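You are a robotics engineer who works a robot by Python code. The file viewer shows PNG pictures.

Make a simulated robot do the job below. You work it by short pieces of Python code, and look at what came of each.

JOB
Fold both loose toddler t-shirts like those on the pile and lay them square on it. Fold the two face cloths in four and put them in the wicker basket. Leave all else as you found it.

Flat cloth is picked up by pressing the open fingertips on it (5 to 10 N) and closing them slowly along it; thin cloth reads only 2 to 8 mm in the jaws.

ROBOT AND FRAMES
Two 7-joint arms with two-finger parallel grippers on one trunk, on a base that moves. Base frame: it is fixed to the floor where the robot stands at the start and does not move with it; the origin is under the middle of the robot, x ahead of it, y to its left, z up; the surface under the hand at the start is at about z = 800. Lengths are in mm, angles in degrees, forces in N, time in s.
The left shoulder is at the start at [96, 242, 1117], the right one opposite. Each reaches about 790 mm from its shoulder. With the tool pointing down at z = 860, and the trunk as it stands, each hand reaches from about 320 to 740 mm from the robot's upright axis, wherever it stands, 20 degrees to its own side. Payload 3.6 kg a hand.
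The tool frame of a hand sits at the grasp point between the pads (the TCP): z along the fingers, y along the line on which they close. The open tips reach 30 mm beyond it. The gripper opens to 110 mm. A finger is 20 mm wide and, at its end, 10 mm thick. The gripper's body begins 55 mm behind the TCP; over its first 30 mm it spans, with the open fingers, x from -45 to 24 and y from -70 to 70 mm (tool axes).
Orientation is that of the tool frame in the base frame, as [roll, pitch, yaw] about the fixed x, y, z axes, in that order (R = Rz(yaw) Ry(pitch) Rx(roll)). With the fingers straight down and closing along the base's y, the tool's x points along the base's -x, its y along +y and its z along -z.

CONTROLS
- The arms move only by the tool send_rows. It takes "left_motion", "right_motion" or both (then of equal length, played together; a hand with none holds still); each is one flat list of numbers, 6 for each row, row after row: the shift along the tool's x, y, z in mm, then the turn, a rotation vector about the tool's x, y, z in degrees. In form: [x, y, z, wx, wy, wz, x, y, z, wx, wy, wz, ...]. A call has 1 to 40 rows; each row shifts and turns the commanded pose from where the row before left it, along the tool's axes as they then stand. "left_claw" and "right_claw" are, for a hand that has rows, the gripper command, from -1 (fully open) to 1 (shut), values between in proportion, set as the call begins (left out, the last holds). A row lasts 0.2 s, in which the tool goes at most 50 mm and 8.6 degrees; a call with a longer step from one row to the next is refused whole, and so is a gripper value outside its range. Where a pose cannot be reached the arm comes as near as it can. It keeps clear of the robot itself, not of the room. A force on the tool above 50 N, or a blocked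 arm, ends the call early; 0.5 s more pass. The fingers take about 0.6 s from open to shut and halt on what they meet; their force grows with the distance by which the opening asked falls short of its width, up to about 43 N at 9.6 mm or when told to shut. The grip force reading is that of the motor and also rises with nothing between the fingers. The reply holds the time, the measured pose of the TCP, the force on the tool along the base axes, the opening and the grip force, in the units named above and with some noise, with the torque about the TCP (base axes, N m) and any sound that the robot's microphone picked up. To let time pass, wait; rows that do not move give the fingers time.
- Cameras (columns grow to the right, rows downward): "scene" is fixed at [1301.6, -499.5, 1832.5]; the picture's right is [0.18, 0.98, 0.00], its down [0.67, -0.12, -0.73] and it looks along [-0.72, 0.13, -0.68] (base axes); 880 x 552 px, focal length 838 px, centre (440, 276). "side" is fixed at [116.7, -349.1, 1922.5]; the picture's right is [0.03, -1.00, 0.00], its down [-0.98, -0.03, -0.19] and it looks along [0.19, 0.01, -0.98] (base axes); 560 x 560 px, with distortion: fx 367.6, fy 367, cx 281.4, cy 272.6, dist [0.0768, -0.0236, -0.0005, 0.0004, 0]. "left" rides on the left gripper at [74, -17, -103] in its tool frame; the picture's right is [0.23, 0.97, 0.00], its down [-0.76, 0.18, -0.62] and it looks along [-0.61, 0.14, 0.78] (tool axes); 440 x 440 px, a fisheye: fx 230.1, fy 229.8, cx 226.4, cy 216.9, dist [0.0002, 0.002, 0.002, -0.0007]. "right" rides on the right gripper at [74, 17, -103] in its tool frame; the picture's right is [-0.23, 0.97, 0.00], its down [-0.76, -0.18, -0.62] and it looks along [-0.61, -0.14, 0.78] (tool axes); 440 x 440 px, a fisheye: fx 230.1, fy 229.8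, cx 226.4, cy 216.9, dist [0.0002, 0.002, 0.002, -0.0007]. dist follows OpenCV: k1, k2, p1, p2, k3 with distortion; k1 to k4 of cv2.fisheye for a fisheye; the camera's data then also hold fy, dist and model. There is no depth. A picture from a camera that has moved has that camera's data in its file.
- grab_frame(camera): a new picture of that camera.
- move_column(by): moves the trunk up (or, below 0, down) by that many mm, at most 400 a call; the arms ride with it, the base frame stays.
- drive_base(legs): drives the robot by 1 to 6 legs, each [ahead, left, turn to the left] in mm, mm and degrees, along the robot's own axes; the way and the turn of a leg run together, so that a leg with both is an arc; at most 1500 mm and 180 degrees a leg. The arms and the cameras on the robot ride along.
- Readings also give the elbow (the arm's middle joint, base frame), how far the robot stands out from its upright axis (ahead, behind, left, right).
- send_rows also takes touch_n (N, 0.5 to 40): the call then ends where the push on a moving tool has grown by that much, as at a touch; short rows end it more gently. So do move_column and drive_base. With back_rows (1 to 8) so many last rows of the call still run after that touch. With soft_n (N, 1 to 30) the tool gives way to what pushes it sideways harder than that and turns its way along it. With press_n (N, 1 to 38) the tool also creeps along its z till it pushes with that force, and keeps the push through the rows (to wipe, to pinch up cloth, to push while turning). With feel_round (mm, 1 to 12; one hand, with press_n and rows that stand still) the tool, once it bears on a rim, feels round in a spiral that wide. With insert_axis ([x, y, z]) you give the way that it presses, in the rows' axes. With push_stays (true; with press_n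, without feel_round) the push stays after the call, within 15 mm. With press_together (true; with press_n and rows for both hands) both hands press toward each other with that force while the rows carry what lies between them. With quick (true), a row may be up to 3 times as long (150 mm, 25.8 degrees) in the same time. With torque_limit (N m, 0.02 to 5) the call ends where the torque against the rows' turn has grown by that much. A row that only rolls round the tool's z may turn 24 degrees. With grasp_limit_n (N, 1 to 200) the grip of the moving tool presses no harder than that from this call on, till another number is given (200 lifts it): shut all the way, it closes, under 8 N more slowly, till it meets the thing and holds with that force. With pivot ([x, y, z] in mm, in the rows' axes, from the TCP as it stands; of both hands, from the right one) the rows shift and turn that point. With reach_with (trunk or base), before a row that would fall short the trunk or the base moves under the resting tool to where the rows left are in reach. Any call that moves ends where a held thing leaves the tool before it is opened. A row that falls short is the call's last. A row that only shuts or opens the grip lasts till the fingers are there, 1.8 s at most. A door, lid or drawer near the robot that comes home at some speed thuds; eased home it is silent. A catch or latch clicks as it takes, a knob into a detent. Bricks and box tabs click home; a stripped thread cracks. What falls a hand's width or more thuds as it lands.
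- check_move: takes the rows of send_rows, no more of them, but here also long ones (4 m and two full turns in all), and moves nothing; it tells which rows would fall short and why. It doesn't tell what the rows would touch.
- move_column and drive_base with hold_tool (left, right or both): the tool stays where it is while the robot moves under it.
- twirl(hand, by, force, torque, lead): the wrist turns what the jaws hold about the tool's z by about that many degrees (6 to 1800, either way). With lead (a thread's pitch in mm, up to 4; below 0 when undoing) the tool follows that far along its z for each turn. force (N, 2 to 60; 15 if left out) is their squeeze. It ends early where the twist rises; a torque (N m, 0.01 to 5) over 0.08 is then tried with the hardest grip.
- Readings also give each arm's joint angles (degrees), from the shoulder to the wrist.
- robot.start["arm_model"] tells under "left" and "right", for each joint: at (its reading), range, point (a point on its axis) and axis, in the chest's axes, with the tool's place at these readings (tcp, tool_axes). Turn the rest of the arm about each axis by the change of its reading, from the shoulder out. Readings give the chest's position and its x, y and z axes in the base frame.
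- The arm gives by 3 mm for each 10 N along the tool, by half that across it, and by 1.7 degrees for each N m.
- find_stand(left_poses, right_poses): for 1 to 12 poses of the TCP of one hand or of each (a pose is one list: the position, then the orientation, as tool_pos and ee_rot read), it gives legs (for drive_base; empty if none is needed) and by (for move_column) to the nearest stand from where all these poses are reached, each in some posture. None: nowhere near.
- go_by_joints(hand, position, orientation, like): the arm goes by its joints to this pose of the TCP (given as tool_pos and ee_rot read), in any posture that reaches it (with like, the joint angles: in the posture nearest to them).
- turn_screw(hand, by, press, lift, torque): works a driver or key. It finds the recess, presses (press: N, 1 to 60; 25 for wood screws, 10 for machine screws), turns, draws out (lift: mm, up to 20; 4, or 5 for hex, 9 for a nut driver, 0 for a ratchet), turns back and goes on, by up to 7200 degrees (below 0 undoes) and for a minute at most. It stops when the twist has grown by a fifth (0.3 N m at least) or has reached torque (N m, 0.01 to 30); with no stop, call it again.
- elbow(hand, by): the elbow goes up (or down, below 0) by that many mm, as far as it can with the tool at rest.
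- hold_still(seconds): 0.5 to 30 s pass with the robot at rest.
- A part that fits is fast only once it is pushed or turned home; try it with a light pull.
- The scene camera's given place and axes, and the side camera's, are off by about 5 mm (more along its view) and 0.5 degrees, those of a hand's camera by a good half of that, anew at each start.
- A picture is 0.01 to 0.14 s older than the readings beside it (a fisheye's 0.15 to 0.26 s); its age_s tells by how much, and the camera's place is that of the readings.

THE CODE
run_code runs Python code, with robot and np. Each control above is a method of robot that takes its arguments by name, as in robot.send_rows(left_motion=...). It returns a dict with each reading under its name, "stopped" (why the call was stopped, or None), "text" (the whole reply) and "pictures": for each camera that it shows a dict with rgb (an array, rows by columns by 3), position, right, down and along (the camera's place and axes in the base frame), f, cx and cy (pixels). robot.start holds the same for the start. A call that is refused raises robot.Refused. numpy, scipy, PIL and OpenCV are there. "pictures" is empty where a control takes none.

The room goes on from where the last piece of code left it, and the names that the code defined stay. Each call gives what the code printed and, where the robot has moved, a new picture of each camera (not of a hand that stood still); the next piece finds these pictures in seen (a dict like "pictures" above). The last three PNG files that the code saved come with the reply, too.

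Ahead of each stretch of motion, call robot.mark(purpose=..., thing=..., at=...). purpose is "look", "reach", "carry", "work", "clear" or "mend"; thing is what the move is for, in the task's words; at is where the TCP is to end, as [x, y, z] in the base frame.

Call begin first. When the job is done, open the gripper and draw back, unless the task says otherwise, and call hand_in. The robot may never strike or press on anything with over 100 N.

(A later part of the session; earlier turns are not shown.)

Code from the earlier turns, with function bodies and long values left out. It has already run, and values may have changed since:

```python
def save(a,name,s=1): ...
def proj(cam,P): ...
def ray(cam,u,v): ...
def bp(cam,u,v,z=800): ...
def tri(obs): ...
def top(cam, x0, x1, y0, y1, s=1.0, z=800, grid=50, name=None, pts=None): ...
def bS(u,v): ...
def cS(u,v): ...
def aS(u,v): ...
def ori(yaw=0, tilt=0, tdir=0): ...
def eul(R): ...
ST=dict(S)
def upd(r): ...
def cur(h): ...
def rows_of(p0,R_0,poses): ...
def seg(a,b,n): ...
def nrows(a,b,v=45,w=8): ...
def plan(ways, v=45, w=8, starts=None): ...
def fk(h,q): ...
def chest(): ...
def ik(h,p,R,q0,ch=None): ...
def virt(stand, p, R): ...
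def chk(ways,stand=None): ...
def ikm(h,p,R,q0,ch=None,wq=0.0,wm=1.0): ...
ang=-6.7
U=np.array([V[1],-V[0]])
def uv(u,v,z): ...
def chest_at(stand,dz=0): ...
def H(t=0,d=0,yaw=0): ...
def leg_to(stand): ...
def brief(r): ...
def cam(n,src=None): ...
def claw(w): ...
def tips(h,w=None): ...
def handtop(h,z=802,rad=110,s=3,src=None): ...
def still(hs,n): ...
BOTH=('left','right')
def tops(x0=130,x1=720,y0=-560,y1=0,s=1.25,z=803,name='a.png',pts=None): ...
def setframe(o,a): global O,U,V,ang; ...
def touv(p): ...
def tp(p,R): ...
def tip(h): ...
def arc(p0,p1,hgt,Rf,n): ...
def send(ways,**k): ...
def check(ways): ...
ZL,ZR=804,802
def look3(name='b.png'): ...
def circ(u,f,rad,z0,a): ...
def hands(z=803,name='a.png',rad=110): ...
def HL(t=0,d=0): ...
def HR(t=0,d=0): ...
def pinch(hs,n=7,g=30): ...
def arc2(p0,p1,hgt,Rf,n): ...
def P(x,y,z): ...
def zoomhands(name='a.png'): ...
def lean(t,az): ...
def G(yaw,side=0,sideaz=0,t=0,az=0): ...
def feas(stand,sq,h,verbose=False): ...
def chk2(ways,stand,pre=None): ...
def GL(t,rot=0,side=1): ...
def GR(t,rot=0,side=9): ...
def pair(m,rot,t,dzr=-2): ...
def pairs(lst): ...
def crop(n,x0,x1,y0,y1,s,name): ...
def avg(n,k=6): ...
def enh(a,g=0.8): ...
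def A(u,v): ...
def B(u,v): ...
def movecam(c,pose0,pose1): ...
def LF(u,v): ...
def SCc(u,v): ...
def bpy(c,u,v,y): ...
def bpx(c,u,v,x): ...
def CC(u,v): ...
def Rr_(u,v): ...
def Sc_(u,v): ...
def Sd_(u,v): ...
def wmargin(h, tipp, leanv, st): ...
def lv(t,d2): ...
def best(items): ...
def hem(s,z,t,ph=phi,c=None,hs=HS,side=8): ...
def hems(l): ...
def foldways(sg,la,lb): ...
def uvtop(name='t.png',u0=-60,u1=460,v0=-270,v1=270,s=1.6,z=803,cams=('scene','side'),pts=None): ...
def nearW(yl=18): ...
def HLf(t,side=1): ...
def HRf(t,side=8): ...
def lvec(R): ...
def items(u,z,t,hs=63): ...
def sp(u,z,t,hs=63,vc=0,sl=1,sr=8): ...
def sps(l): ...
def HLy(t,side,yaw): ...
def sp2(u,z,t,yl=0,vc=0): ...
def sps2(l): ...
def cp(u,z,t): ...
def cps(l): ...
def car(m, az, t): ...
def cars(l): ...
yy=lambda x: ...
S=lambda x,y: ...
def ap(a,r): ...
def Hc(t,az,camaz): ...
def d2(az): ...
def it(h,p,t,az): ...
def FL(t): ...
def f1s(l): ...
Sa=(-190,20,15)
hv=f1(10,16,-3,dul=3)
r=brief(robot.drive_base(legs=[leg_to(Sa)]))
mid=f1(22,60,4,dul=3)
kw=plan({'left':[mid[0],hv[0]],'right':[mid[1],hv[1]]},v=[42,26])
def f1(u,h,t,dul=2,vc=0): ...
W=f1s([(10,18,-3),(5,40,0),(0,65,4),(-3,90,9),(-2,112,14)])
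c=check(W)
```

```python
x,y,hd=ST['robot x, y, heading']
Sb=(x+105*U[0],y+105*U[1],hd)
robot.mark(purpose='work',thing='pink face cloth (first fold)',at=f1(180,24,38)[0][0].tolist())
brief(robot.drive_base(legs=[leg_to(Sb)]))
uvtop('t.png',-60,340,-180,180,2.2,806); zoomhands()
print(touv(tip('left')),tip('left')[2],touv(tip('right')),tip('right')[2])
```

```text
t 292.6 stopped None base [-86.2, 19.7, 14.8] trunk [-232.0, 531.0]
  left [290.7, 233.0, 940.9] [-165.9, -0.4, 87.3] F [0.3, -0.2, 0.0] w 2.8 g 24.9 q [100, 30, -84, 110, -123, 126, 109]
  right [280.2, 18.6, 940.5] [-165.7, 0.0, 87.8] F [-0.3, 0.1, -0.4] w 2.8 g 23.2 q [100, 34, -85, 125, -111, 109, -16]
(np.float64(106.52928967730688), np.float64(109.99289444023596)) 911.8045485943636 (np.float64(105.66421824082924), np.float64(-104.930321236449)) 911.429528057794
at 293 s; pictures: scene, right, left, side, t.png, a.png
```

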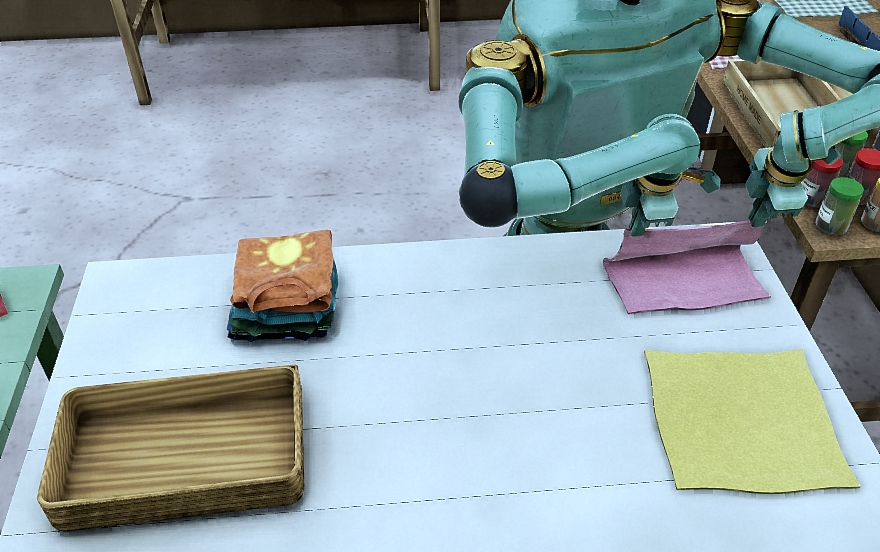

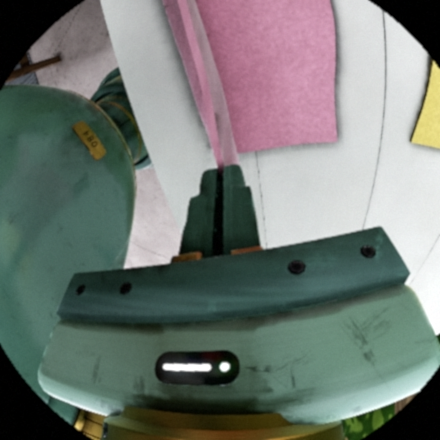

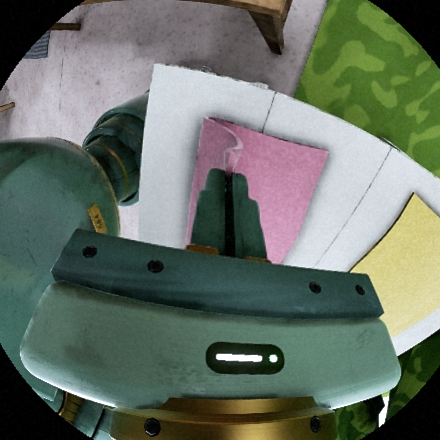

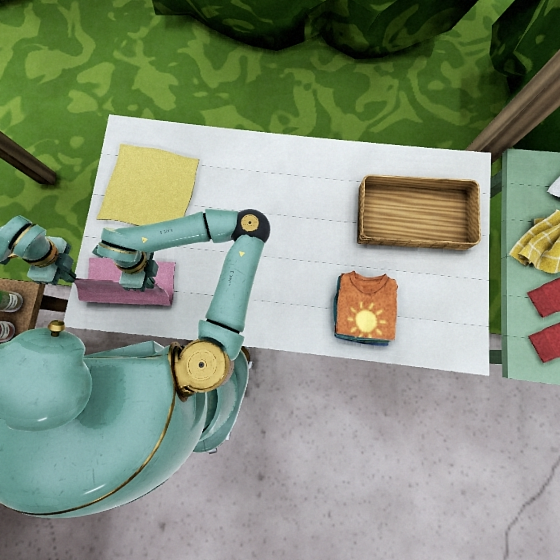

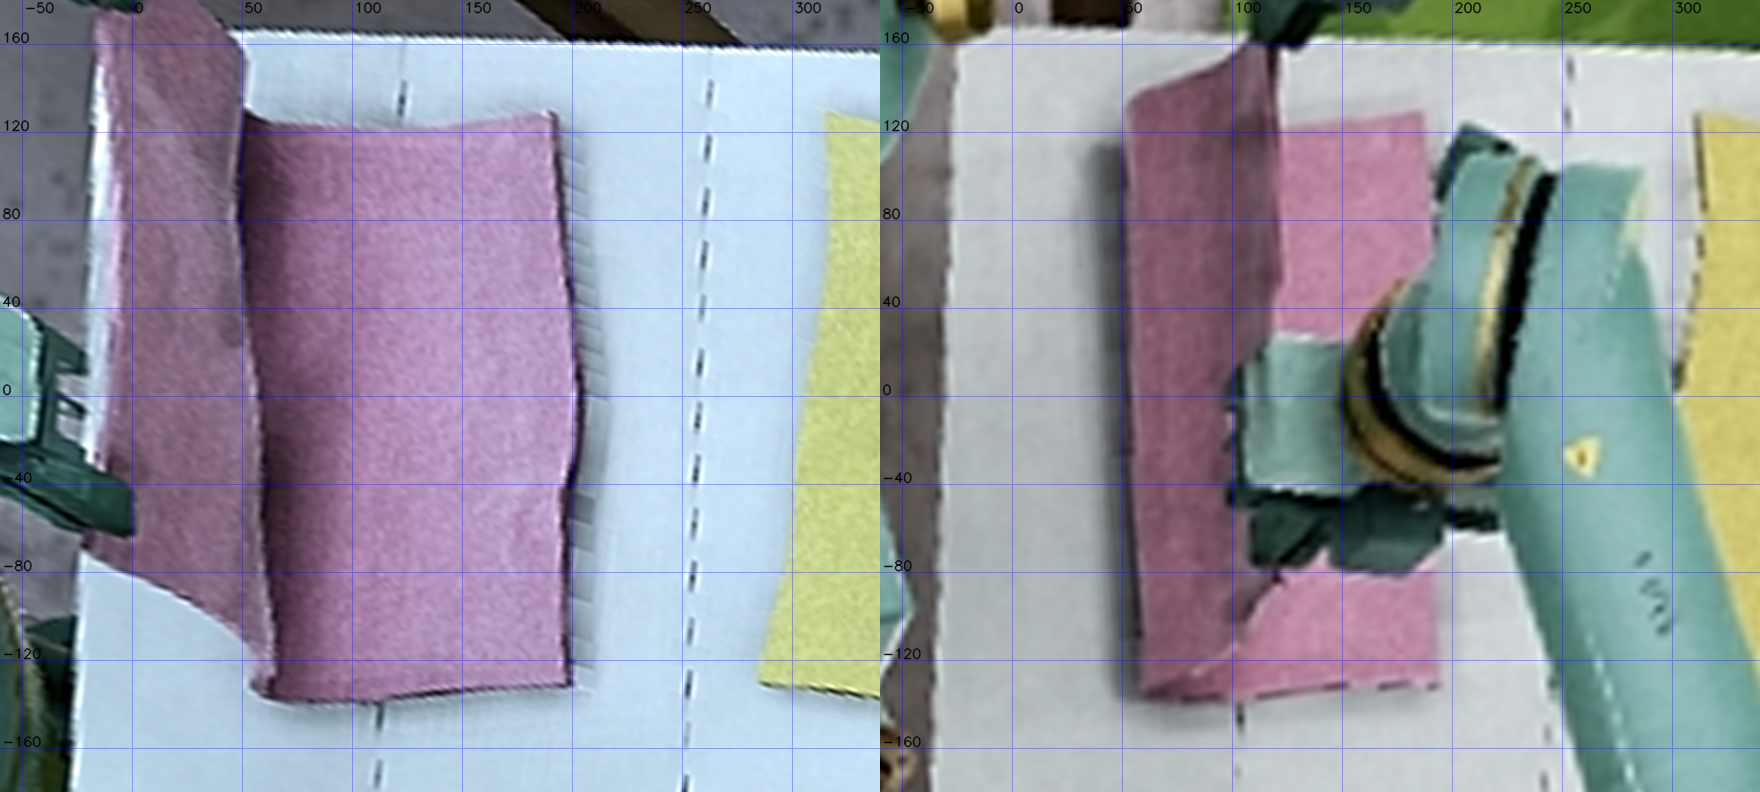

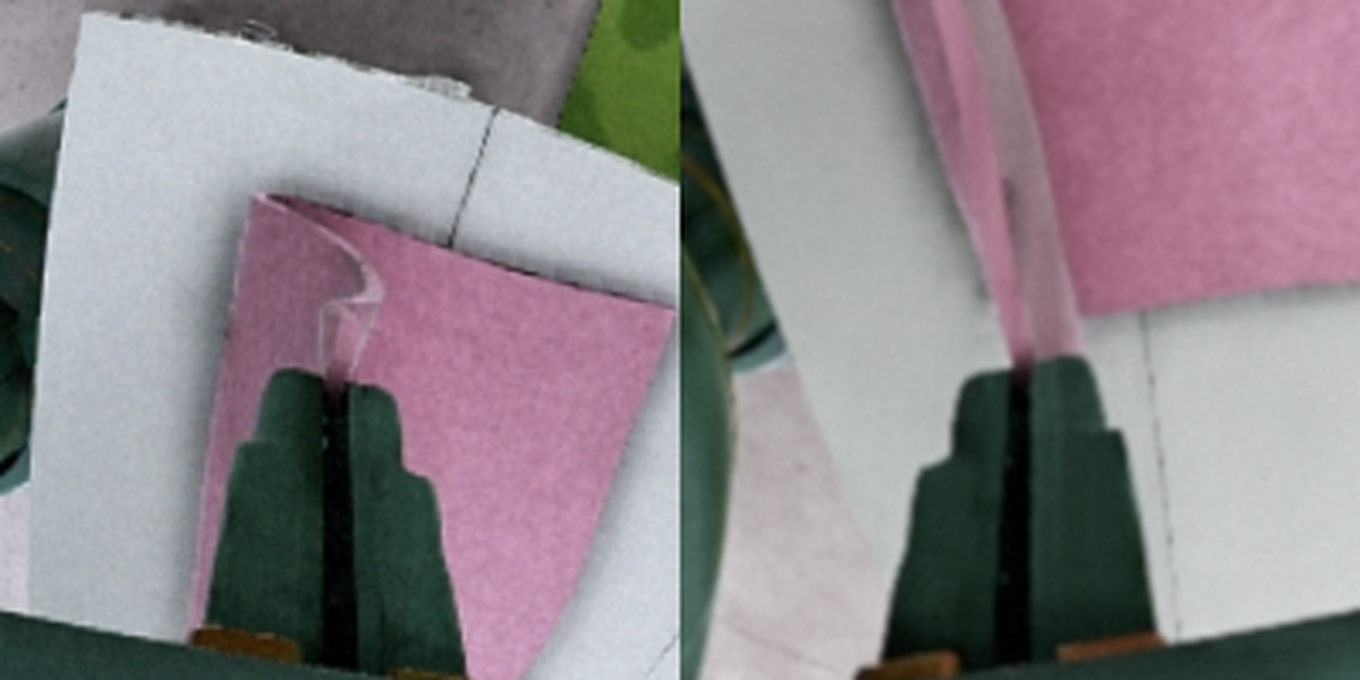

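```python
W=f1s([(129,99,20,-1,0.5),(149,81,26,-3,0),(165,59,32,-5,0),(175,38,37,-6,0),(180,22,41,-6,0)])
c=check(W); print(c)
if c.startswith('every'):
    send(W); uvtop('t.png',0,260,-170,170,2.6,808); zoomhands()
    uvtop('b.png',100,260,-150,150,3,807,cams=('left','right'),pts=np.vstack([tips('left'),tips('right')]))
    print(touv(tip('left')),tip('left')[2],touv(tip('right')),tip('right')[2])
```

```text
every row is in reach
t 295.3 stopped None base [-86.5, 19.7, 14.8] trunk [-232.0, 531.0]
  left [369.6, 227.2, 849.3] [-139.1, 0.1, 87.4] F [0.0, -0.4, -0.3] w 2.8 g 24.9 q [97, 5, -107, 54, -115, 138, 69]
  right [365.7, 12.1, 847.1] [-138.9, 0.0, 87.1] F [-0.9, -0.2, -0.1] w 2.8 g 23.6 q [90, 31, -94, 86, -98, 112, -56]
  >> left joints allow a turn about the tool's z of: [240.0, -120.0] | right joints allow a turn about the tool's z of: [230.0, -110.0]
(np.float64(173.27703325076774), np.float64(107.52254531767804)) 826.6244304618821 (np.float64(179.05986414700018), np.float64(-107.3901037326833)) 824.4930982309509
at 295 s; pictures: scene, right, left, side, t.png, a.png, b.png
```

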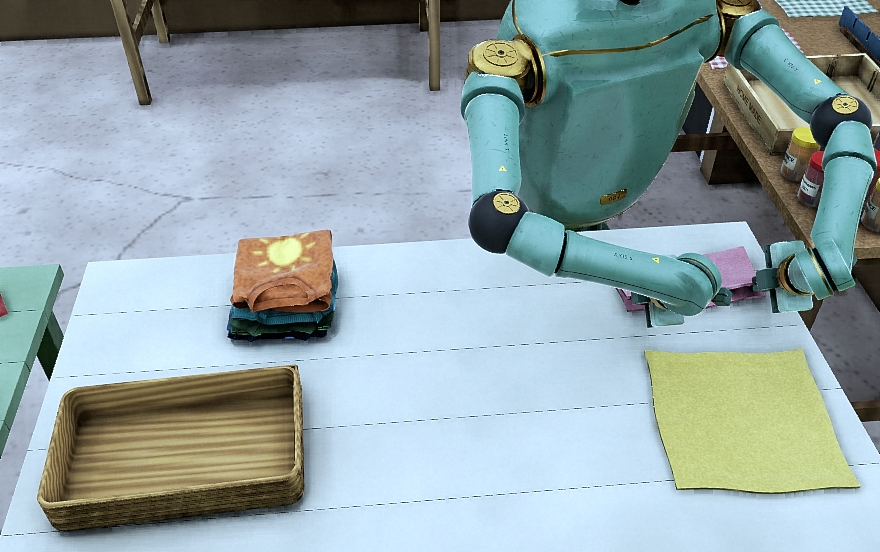

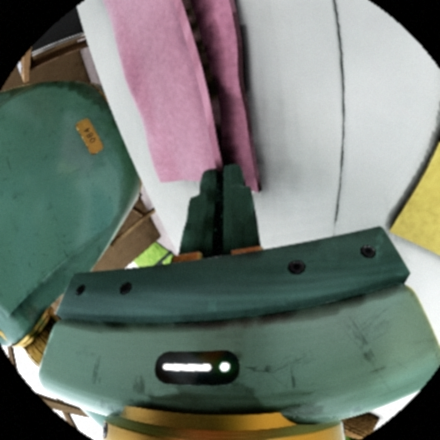

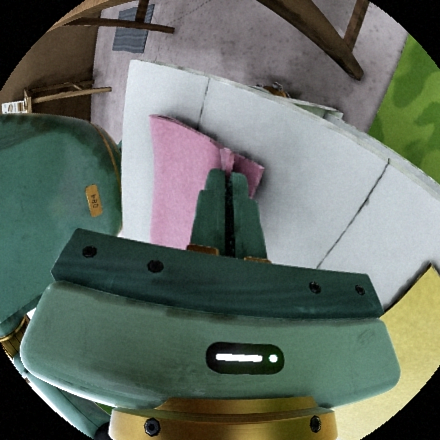

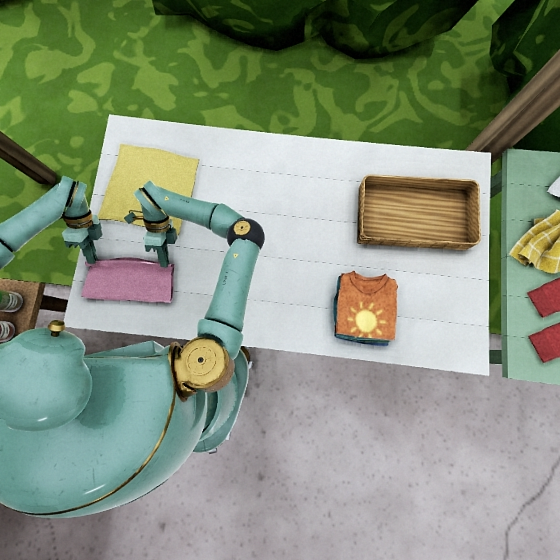

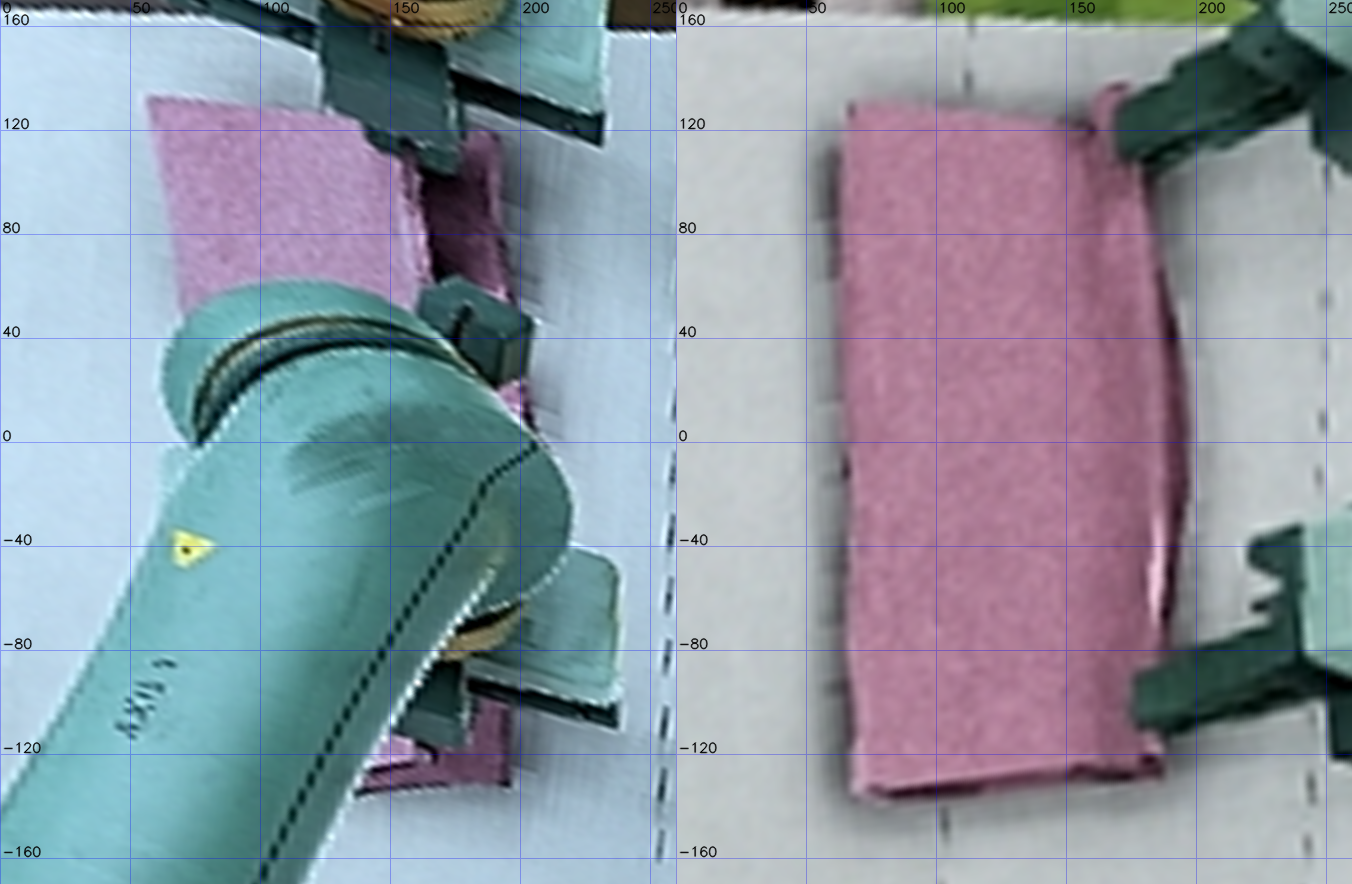

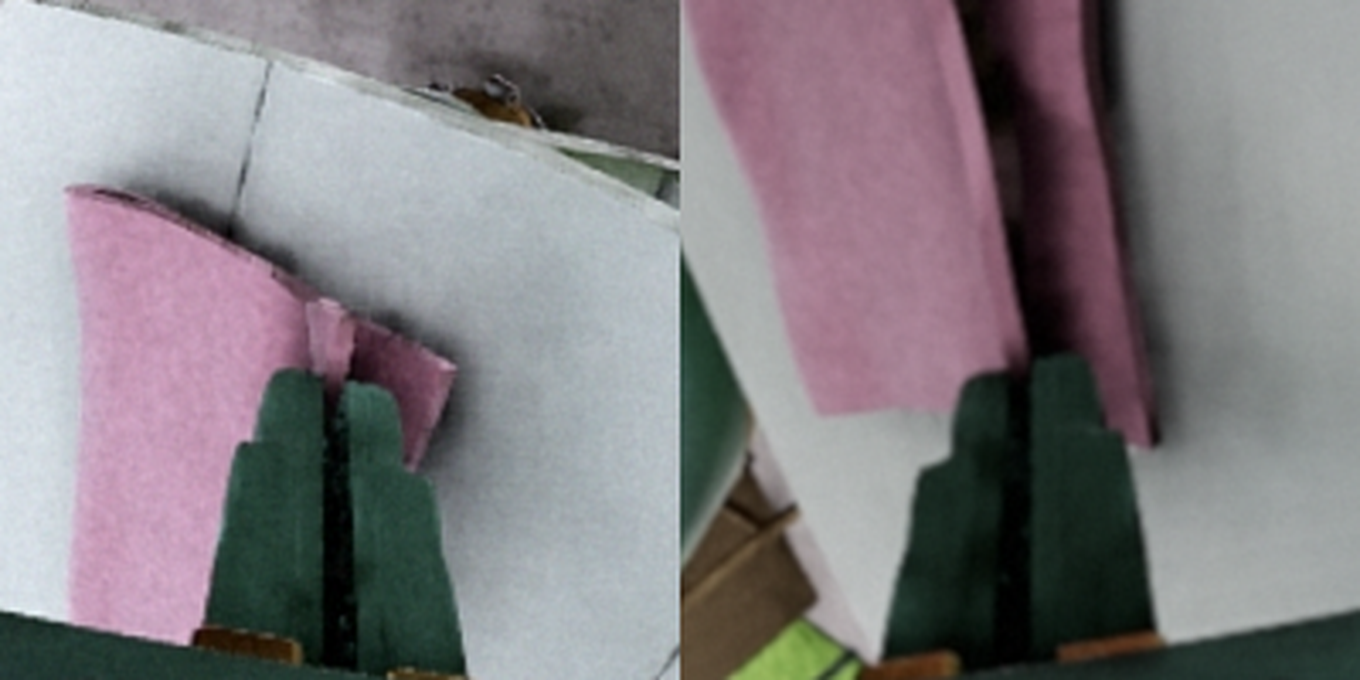

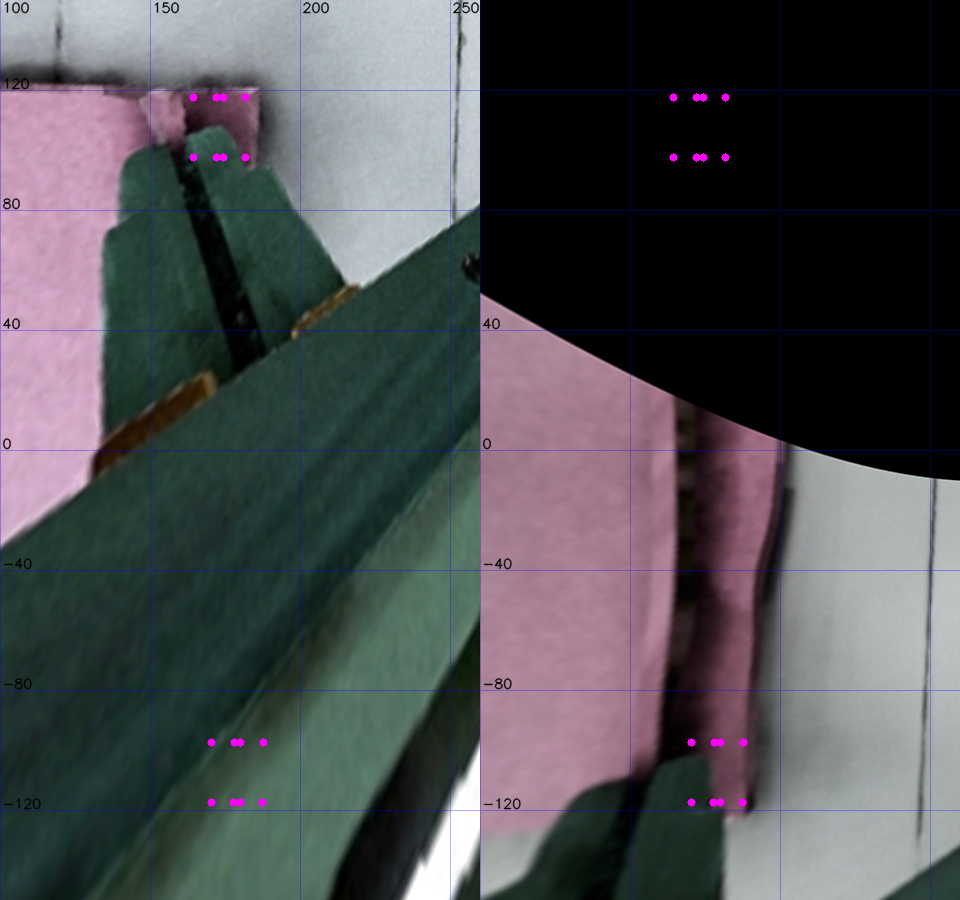

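```python
CF=ang-90
W2=f1s([(183,23,41,-6),(194,27,40,-6),(208,36,37,-6)])
park=tp(uv(215,275,950),FL(5))
hov2=tp(uv(128,111,836),Hc(15,ang,CF))
w3={'left':[f1(212,58,30,-6)[0],tp(uv(212,200,915),FL(15)),park,park],
    'right':[f1(208,58,30)[1],tp(uv(170,-10,880),Hc(12,ang-60,ang-42)),tp(uv(135,90,862),Hc(13,ang-10,CF+8)),hov2]}
kw=plan(w3,starts={'left':W2['left'][-1],'right':W2['right'][-1]},v=45,w=8.4)
c=check({h:W2[h]+w3[h] for h in BOTH}); print(c)
if c.startswith('every'):
    robot.mark(purpose='clear',thing='pink face cloth (first fold)',at=W2['right'][-1][0].tolist())
    send(W2,left_claw=claw(20),right_claw=claw(20))
    robot.mark(purpose='reach',thing='pink face cloth (left end of the strip)',at=hov2[0].tolist())
    brief(robot.send_rows(**plan(w3,v=45,w=8.4),left_claw=claw(29.5),right_claw=claw(42)))
    uvtop('t.png',0,260,-170,170,2.6,808); zoomhands()
    uvtop('b.png',40,220,20,190,4,809,cams=('right',),pts=tips('right'))
```

```text
every row is in reach
t 296.5 stopped None base [-86.5, 19.7, 14.8] trunk [-232.0, 531.0]
  left [396.5, 226.4, 864.7] [-142.8, 0.2, 87.5] F [0.3, -0.8, -0.4] w 19.8 g 0.0 q [99, 1, -108, 47, -115, 138, 65]
  right [393.1, 11.1, 862.5] [-143.1, 0.1, 87.6] F [-0.9, -0.2, -0.1] w 19.8 g 0.1 q [94, 30, -95, 83, -100, 114, -59]
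  >> left joints allow a turn about the tool's z of: [240.0, -120.0] | right joints allow a turn about the tool's z of: [260.0, -110.0]
t 300.1 stopped None base [-86.5, 19.7, 14.8] trunk [-232.0, 531.0]
  left [402.1, 392.2, 980.5] [-175.2, -0.5, 87.5] F [0.2, -0.6, 0.0] w 29.8 g 0.1 q [112, 39, -95, 84, -121, 119, 77]
  right [304.9, 241.6, 865.9] [165.1, 0.1, -2.5] F [0.5, 0.4, 0.4] w 41.9 g 0.1 q [97, -18, -96, 64, -132, 122, 58]
  >> left joints allow a turn about the tool's z of: [250.0, -120.0] | right joints allow a turn about the tool's z of: [130.0, -240.0]
at 300 s; pictures: scene, right, left, side, t.png, a.png, b.png
```

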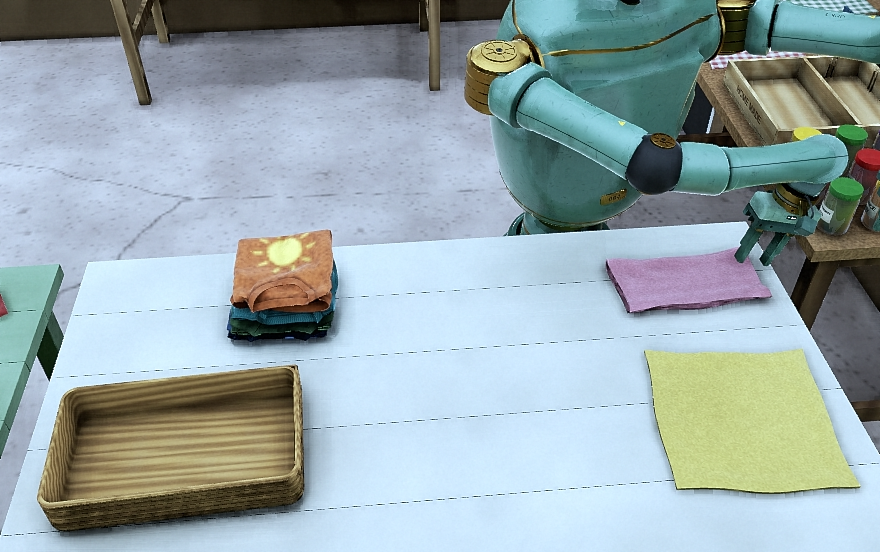

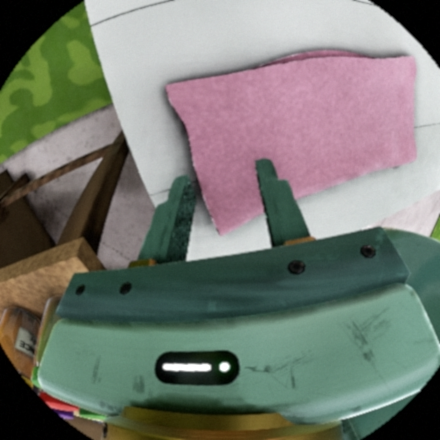

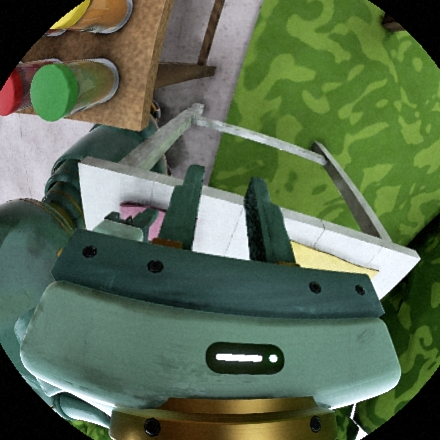

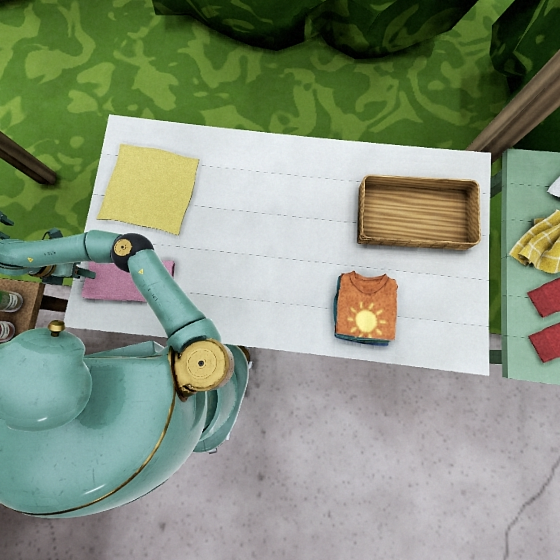

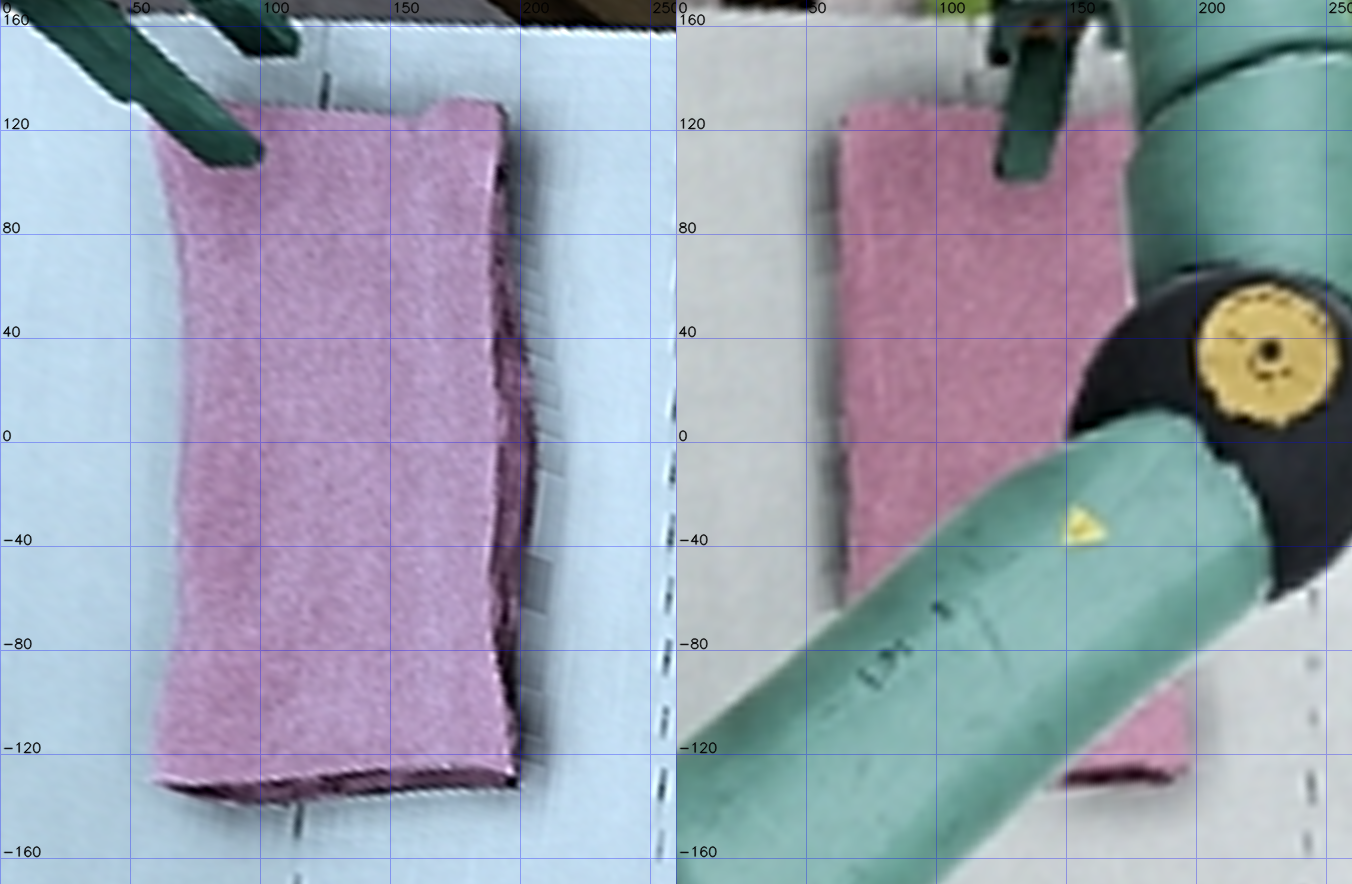

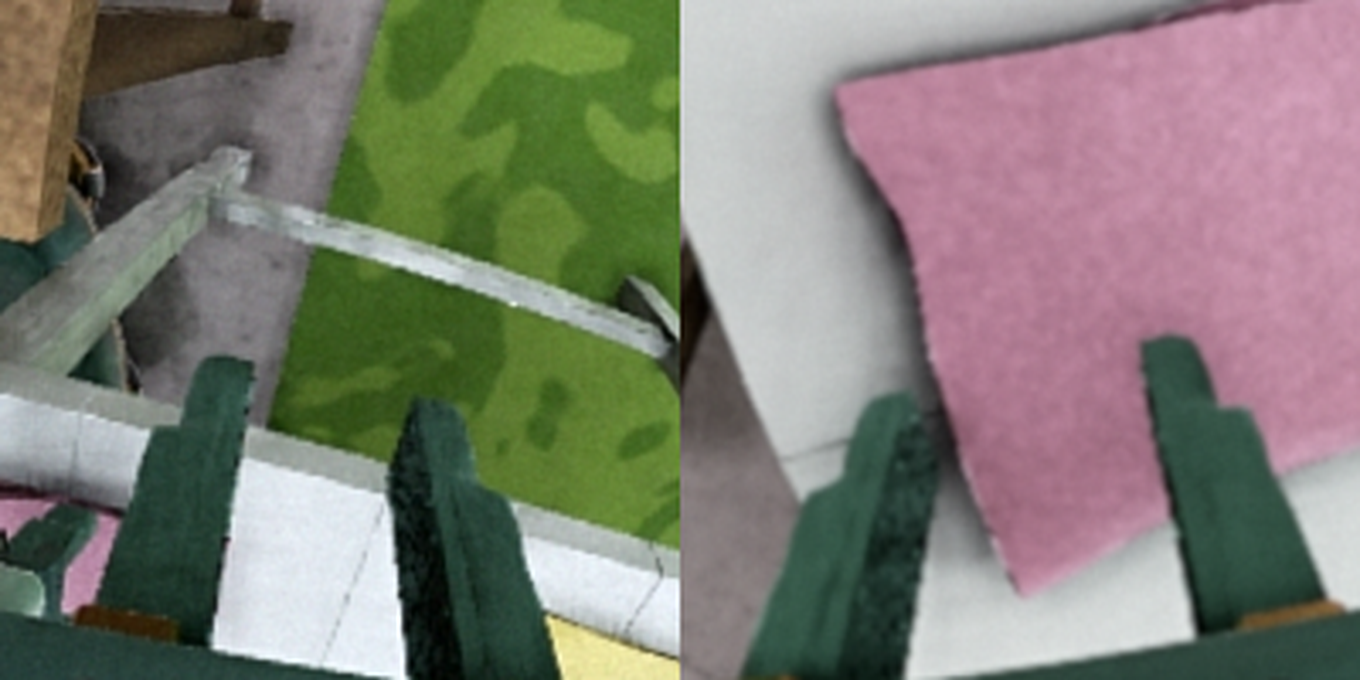

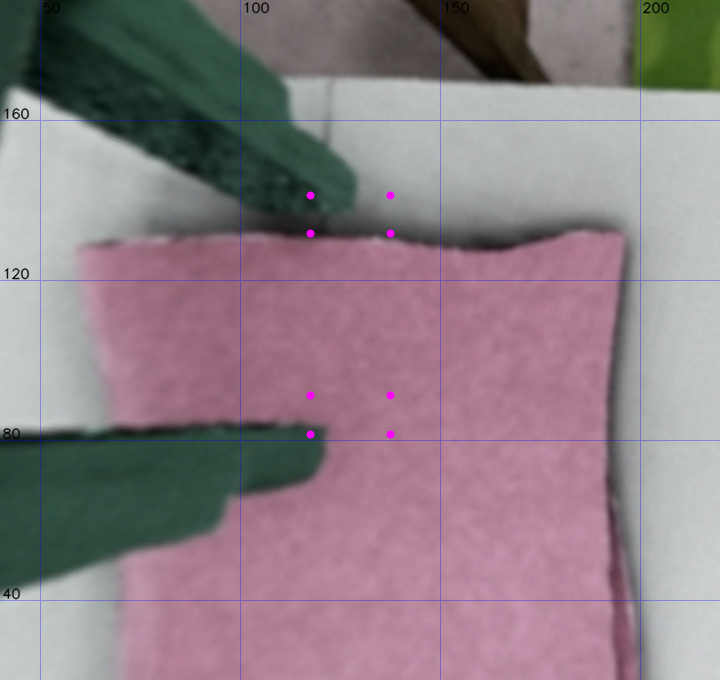

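```python
send({'right':[tp(uv(129,115,822),Hc(15,ang,CF)),tp(uv(129,115.5,811.5),Hc(15,ang,CF))]})
R1=['right']
brief(robot.send_rows(**still(R1,2),press_n=7))
print(touv(tip('right')),tip('right')[2])
a=cam('right')['rgb'][60:260,120:320]
brief(robot.send_rows(**still(R1,5),press_n=7,grasp_limit_n=30,right_claw=1))
print(touv(tip('right')),tip('right')[2])
save(np.hstack([a,cam('right')['rgb'][60:260,120:320]]),'a.png',3.4); crop('scene',680,830,190,330,6,'b.png'); uvtop('t.png',0,260,-170,170,2.6,808)
```

```text
t 300.8 stopped None base [-86.5, 19.7, 14.8] trunk [-232.0, 531.0]
  left [402.0, 392.2, 980.5] [-175.2, -0.5, 87.5] F [0.1, -0.7, 0.1] w 29.8 g 0.0 q [112, 39, -95, 84, -121, 119, 77]
  right [306.2, 246.0, 839.5] [165.0, 0.1, -2.4] F [0.5, 0.5, 0.2] w 41.9 g 0.1 q [94, -20, -98, 60, -133, 119, 58]
  >> right joints allow a turn about the tool's z of: [120.0, -230.0]
t 301.5 stopped None base [-86.5, 19.7, 14.8] trunk [-232.0, 531.0]
  left [401.8, 392.2, 980.6] [-175.2, -0.5, 87.5] F [0.3, -0.6, -0.2] w 29.8 g 0.1 q [112, 39, -95, 84, -121, 119, 77]
  right [306.4, 244.8, 836.7] [165.1, 0.1, -2.4] F [0.6, 0.8, 3.6] w 41.9 g 0.0 q [93, -19, -98, 61, -133, 118, 58]
  >> right joints allow a turn about the tool's z of: [120.0, -230.0]
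(np.float64(128.96225688965697), np.float64(114.56294944827567)) 807.7087617765972
t 304.1 stopped None base [-86.5, 19.7, 14.8] trunk [-232.0, 531.0]
  left [401.6, 392.0, 980.8] [-175.2, -0.5, 87.5] F [0.6, -0.6, 0.0] w 29.8 g 0.0 q [112, 39, -95, 84, -121, 119, 77]
  right [306.2, 242.7, 834.7] [164.8, 0.0, -2.7] F [0.1, -1.3, 7.7] w 2.5 g 27.2 q [93, -19, -98, 61, -133, 118, 59]
  >> right joints allow a turn about the tool's z of: [120.0, -240.0]
(np.float64(128.86766903523173), np.float64(112.30448869792515)) 805.7495051658307
at 304 s; pictures: scene, right, side, a.png, b.png, t.png
```

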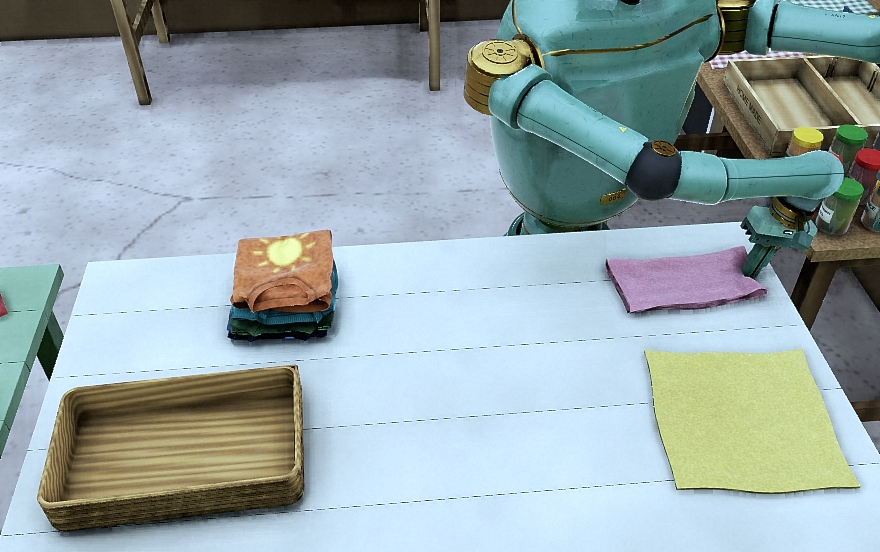

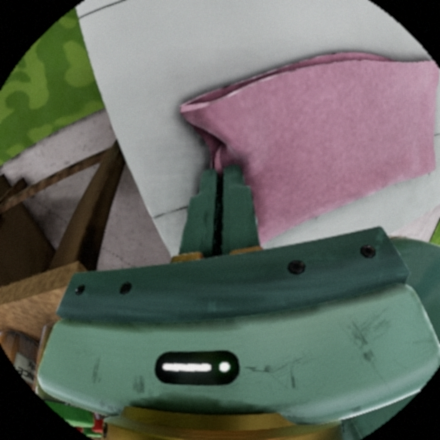

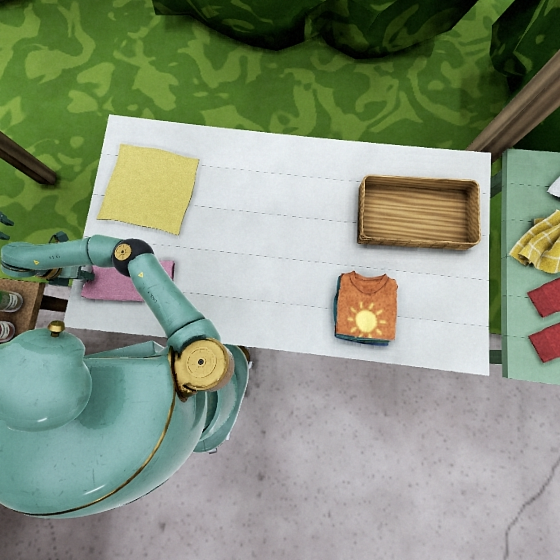

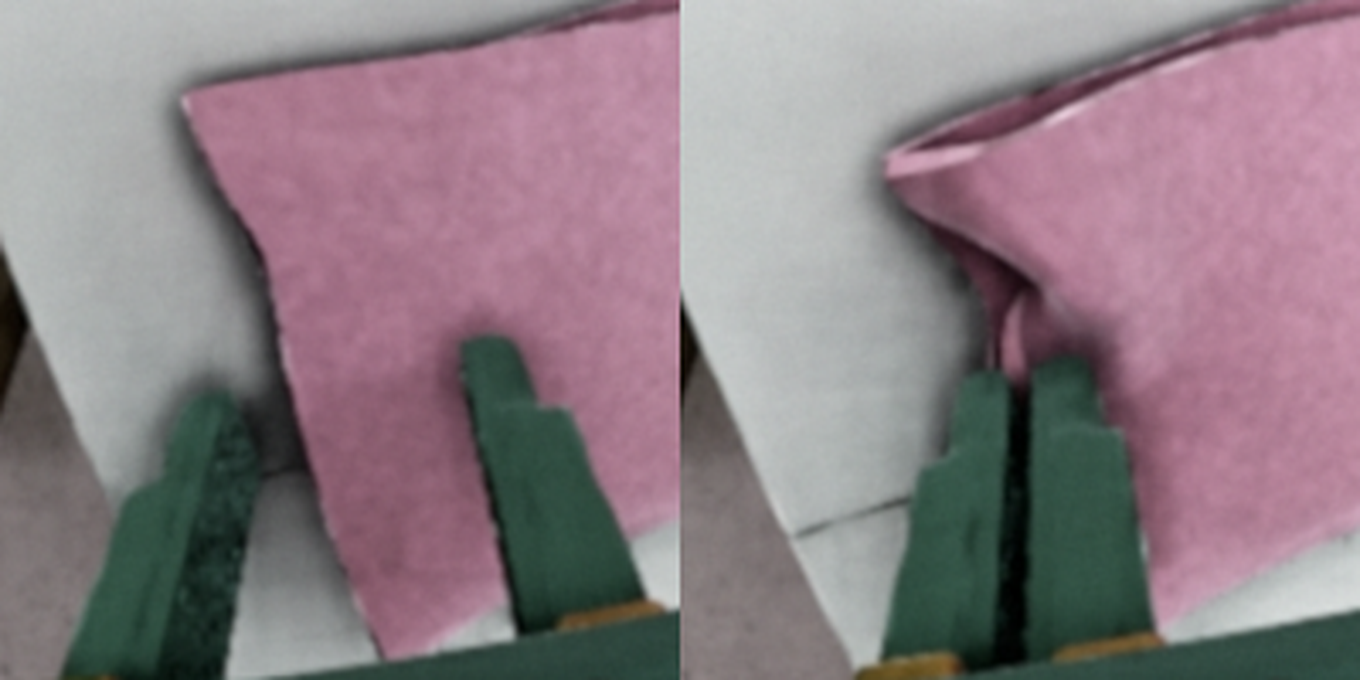

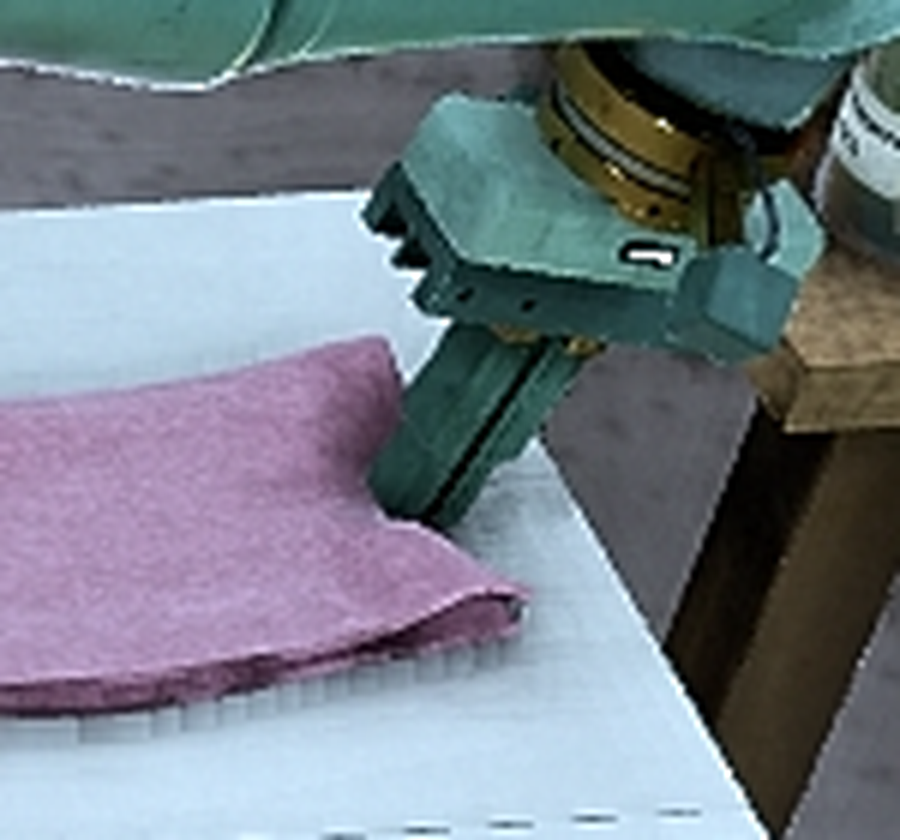

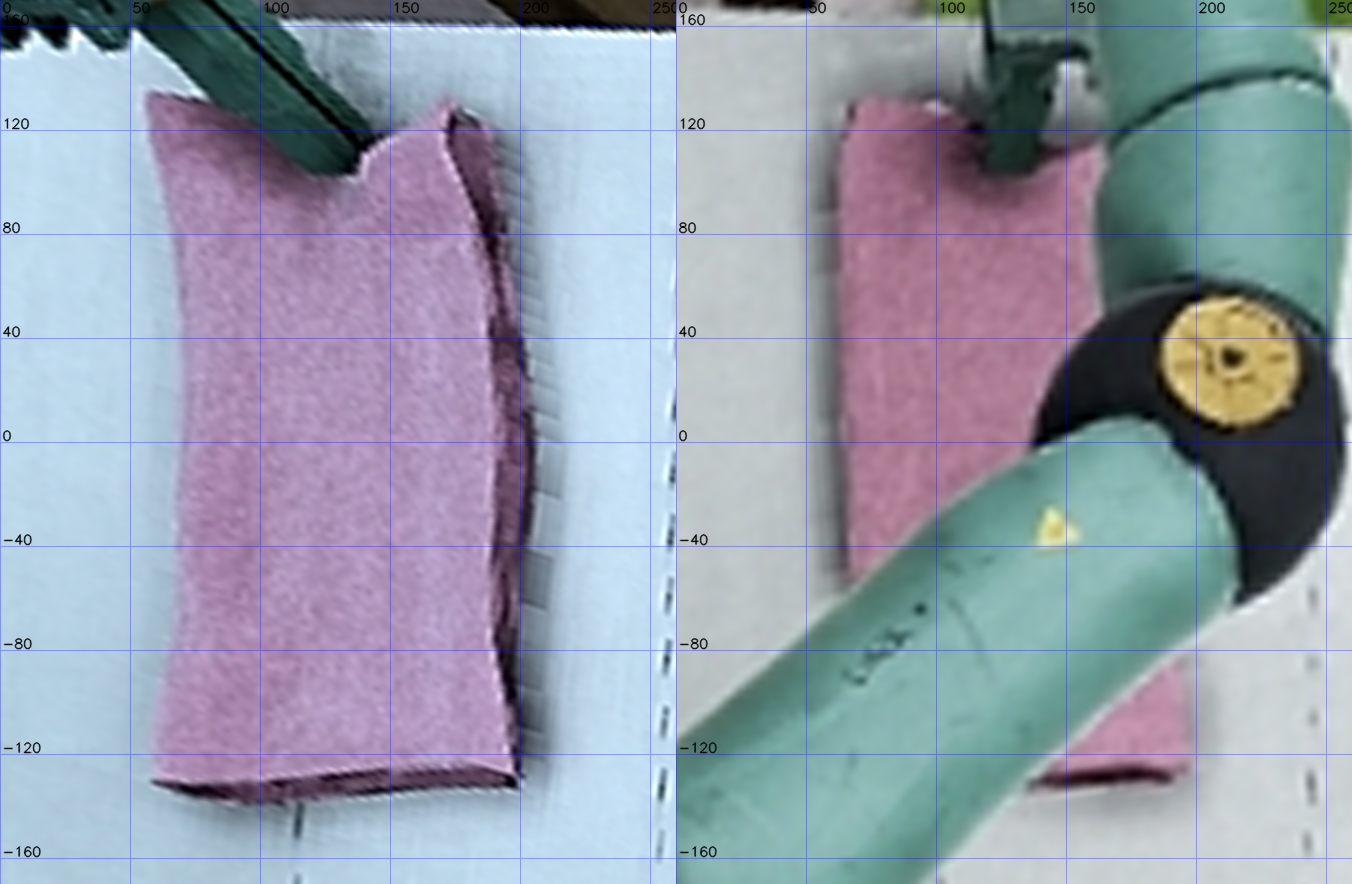

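```python
def f2(v,h,t,u=129): return tp(uv(u,v,ZR+h),Hc(t,ang+180,CF))
robot.mark(purpose='work',thing='pink face cloth (second fold)',at=f2(-115,26,40)[0].tolist())
send({'right':[f2(111,18,-13),f2(105,38,-8),f2(95,58,-2)]})
save(cam('right')['rgb'][0:280,100:440],'a.png',3); crop('scene',600,830,190,330,5,'b.png')
```

```text
t 305.8 stopped None base [-86.5, 19.7, 14.8] trunk [-232.0, 531.0]
  left [402.0, 392.9, 980.3] [-175.2, -0.5, 87.5] F [0.4, -0.4, 0.0] w 29.8 g 0.1 q [112, 39, -95, 84, -121, 119, 77]
  right [305.0, 218.6, 886.3] [177.9, 0.0, -2.7] F [0.0, 0.4, 0.1] w 2.5 g 27.3 q [95, -5, -89, 86, -135, 114, 70]
  >> right joints allow a turn about the tool's z of: [120.0, -250.0]
at 306 s; pictures: scene, right, side, a.png, b.png
```

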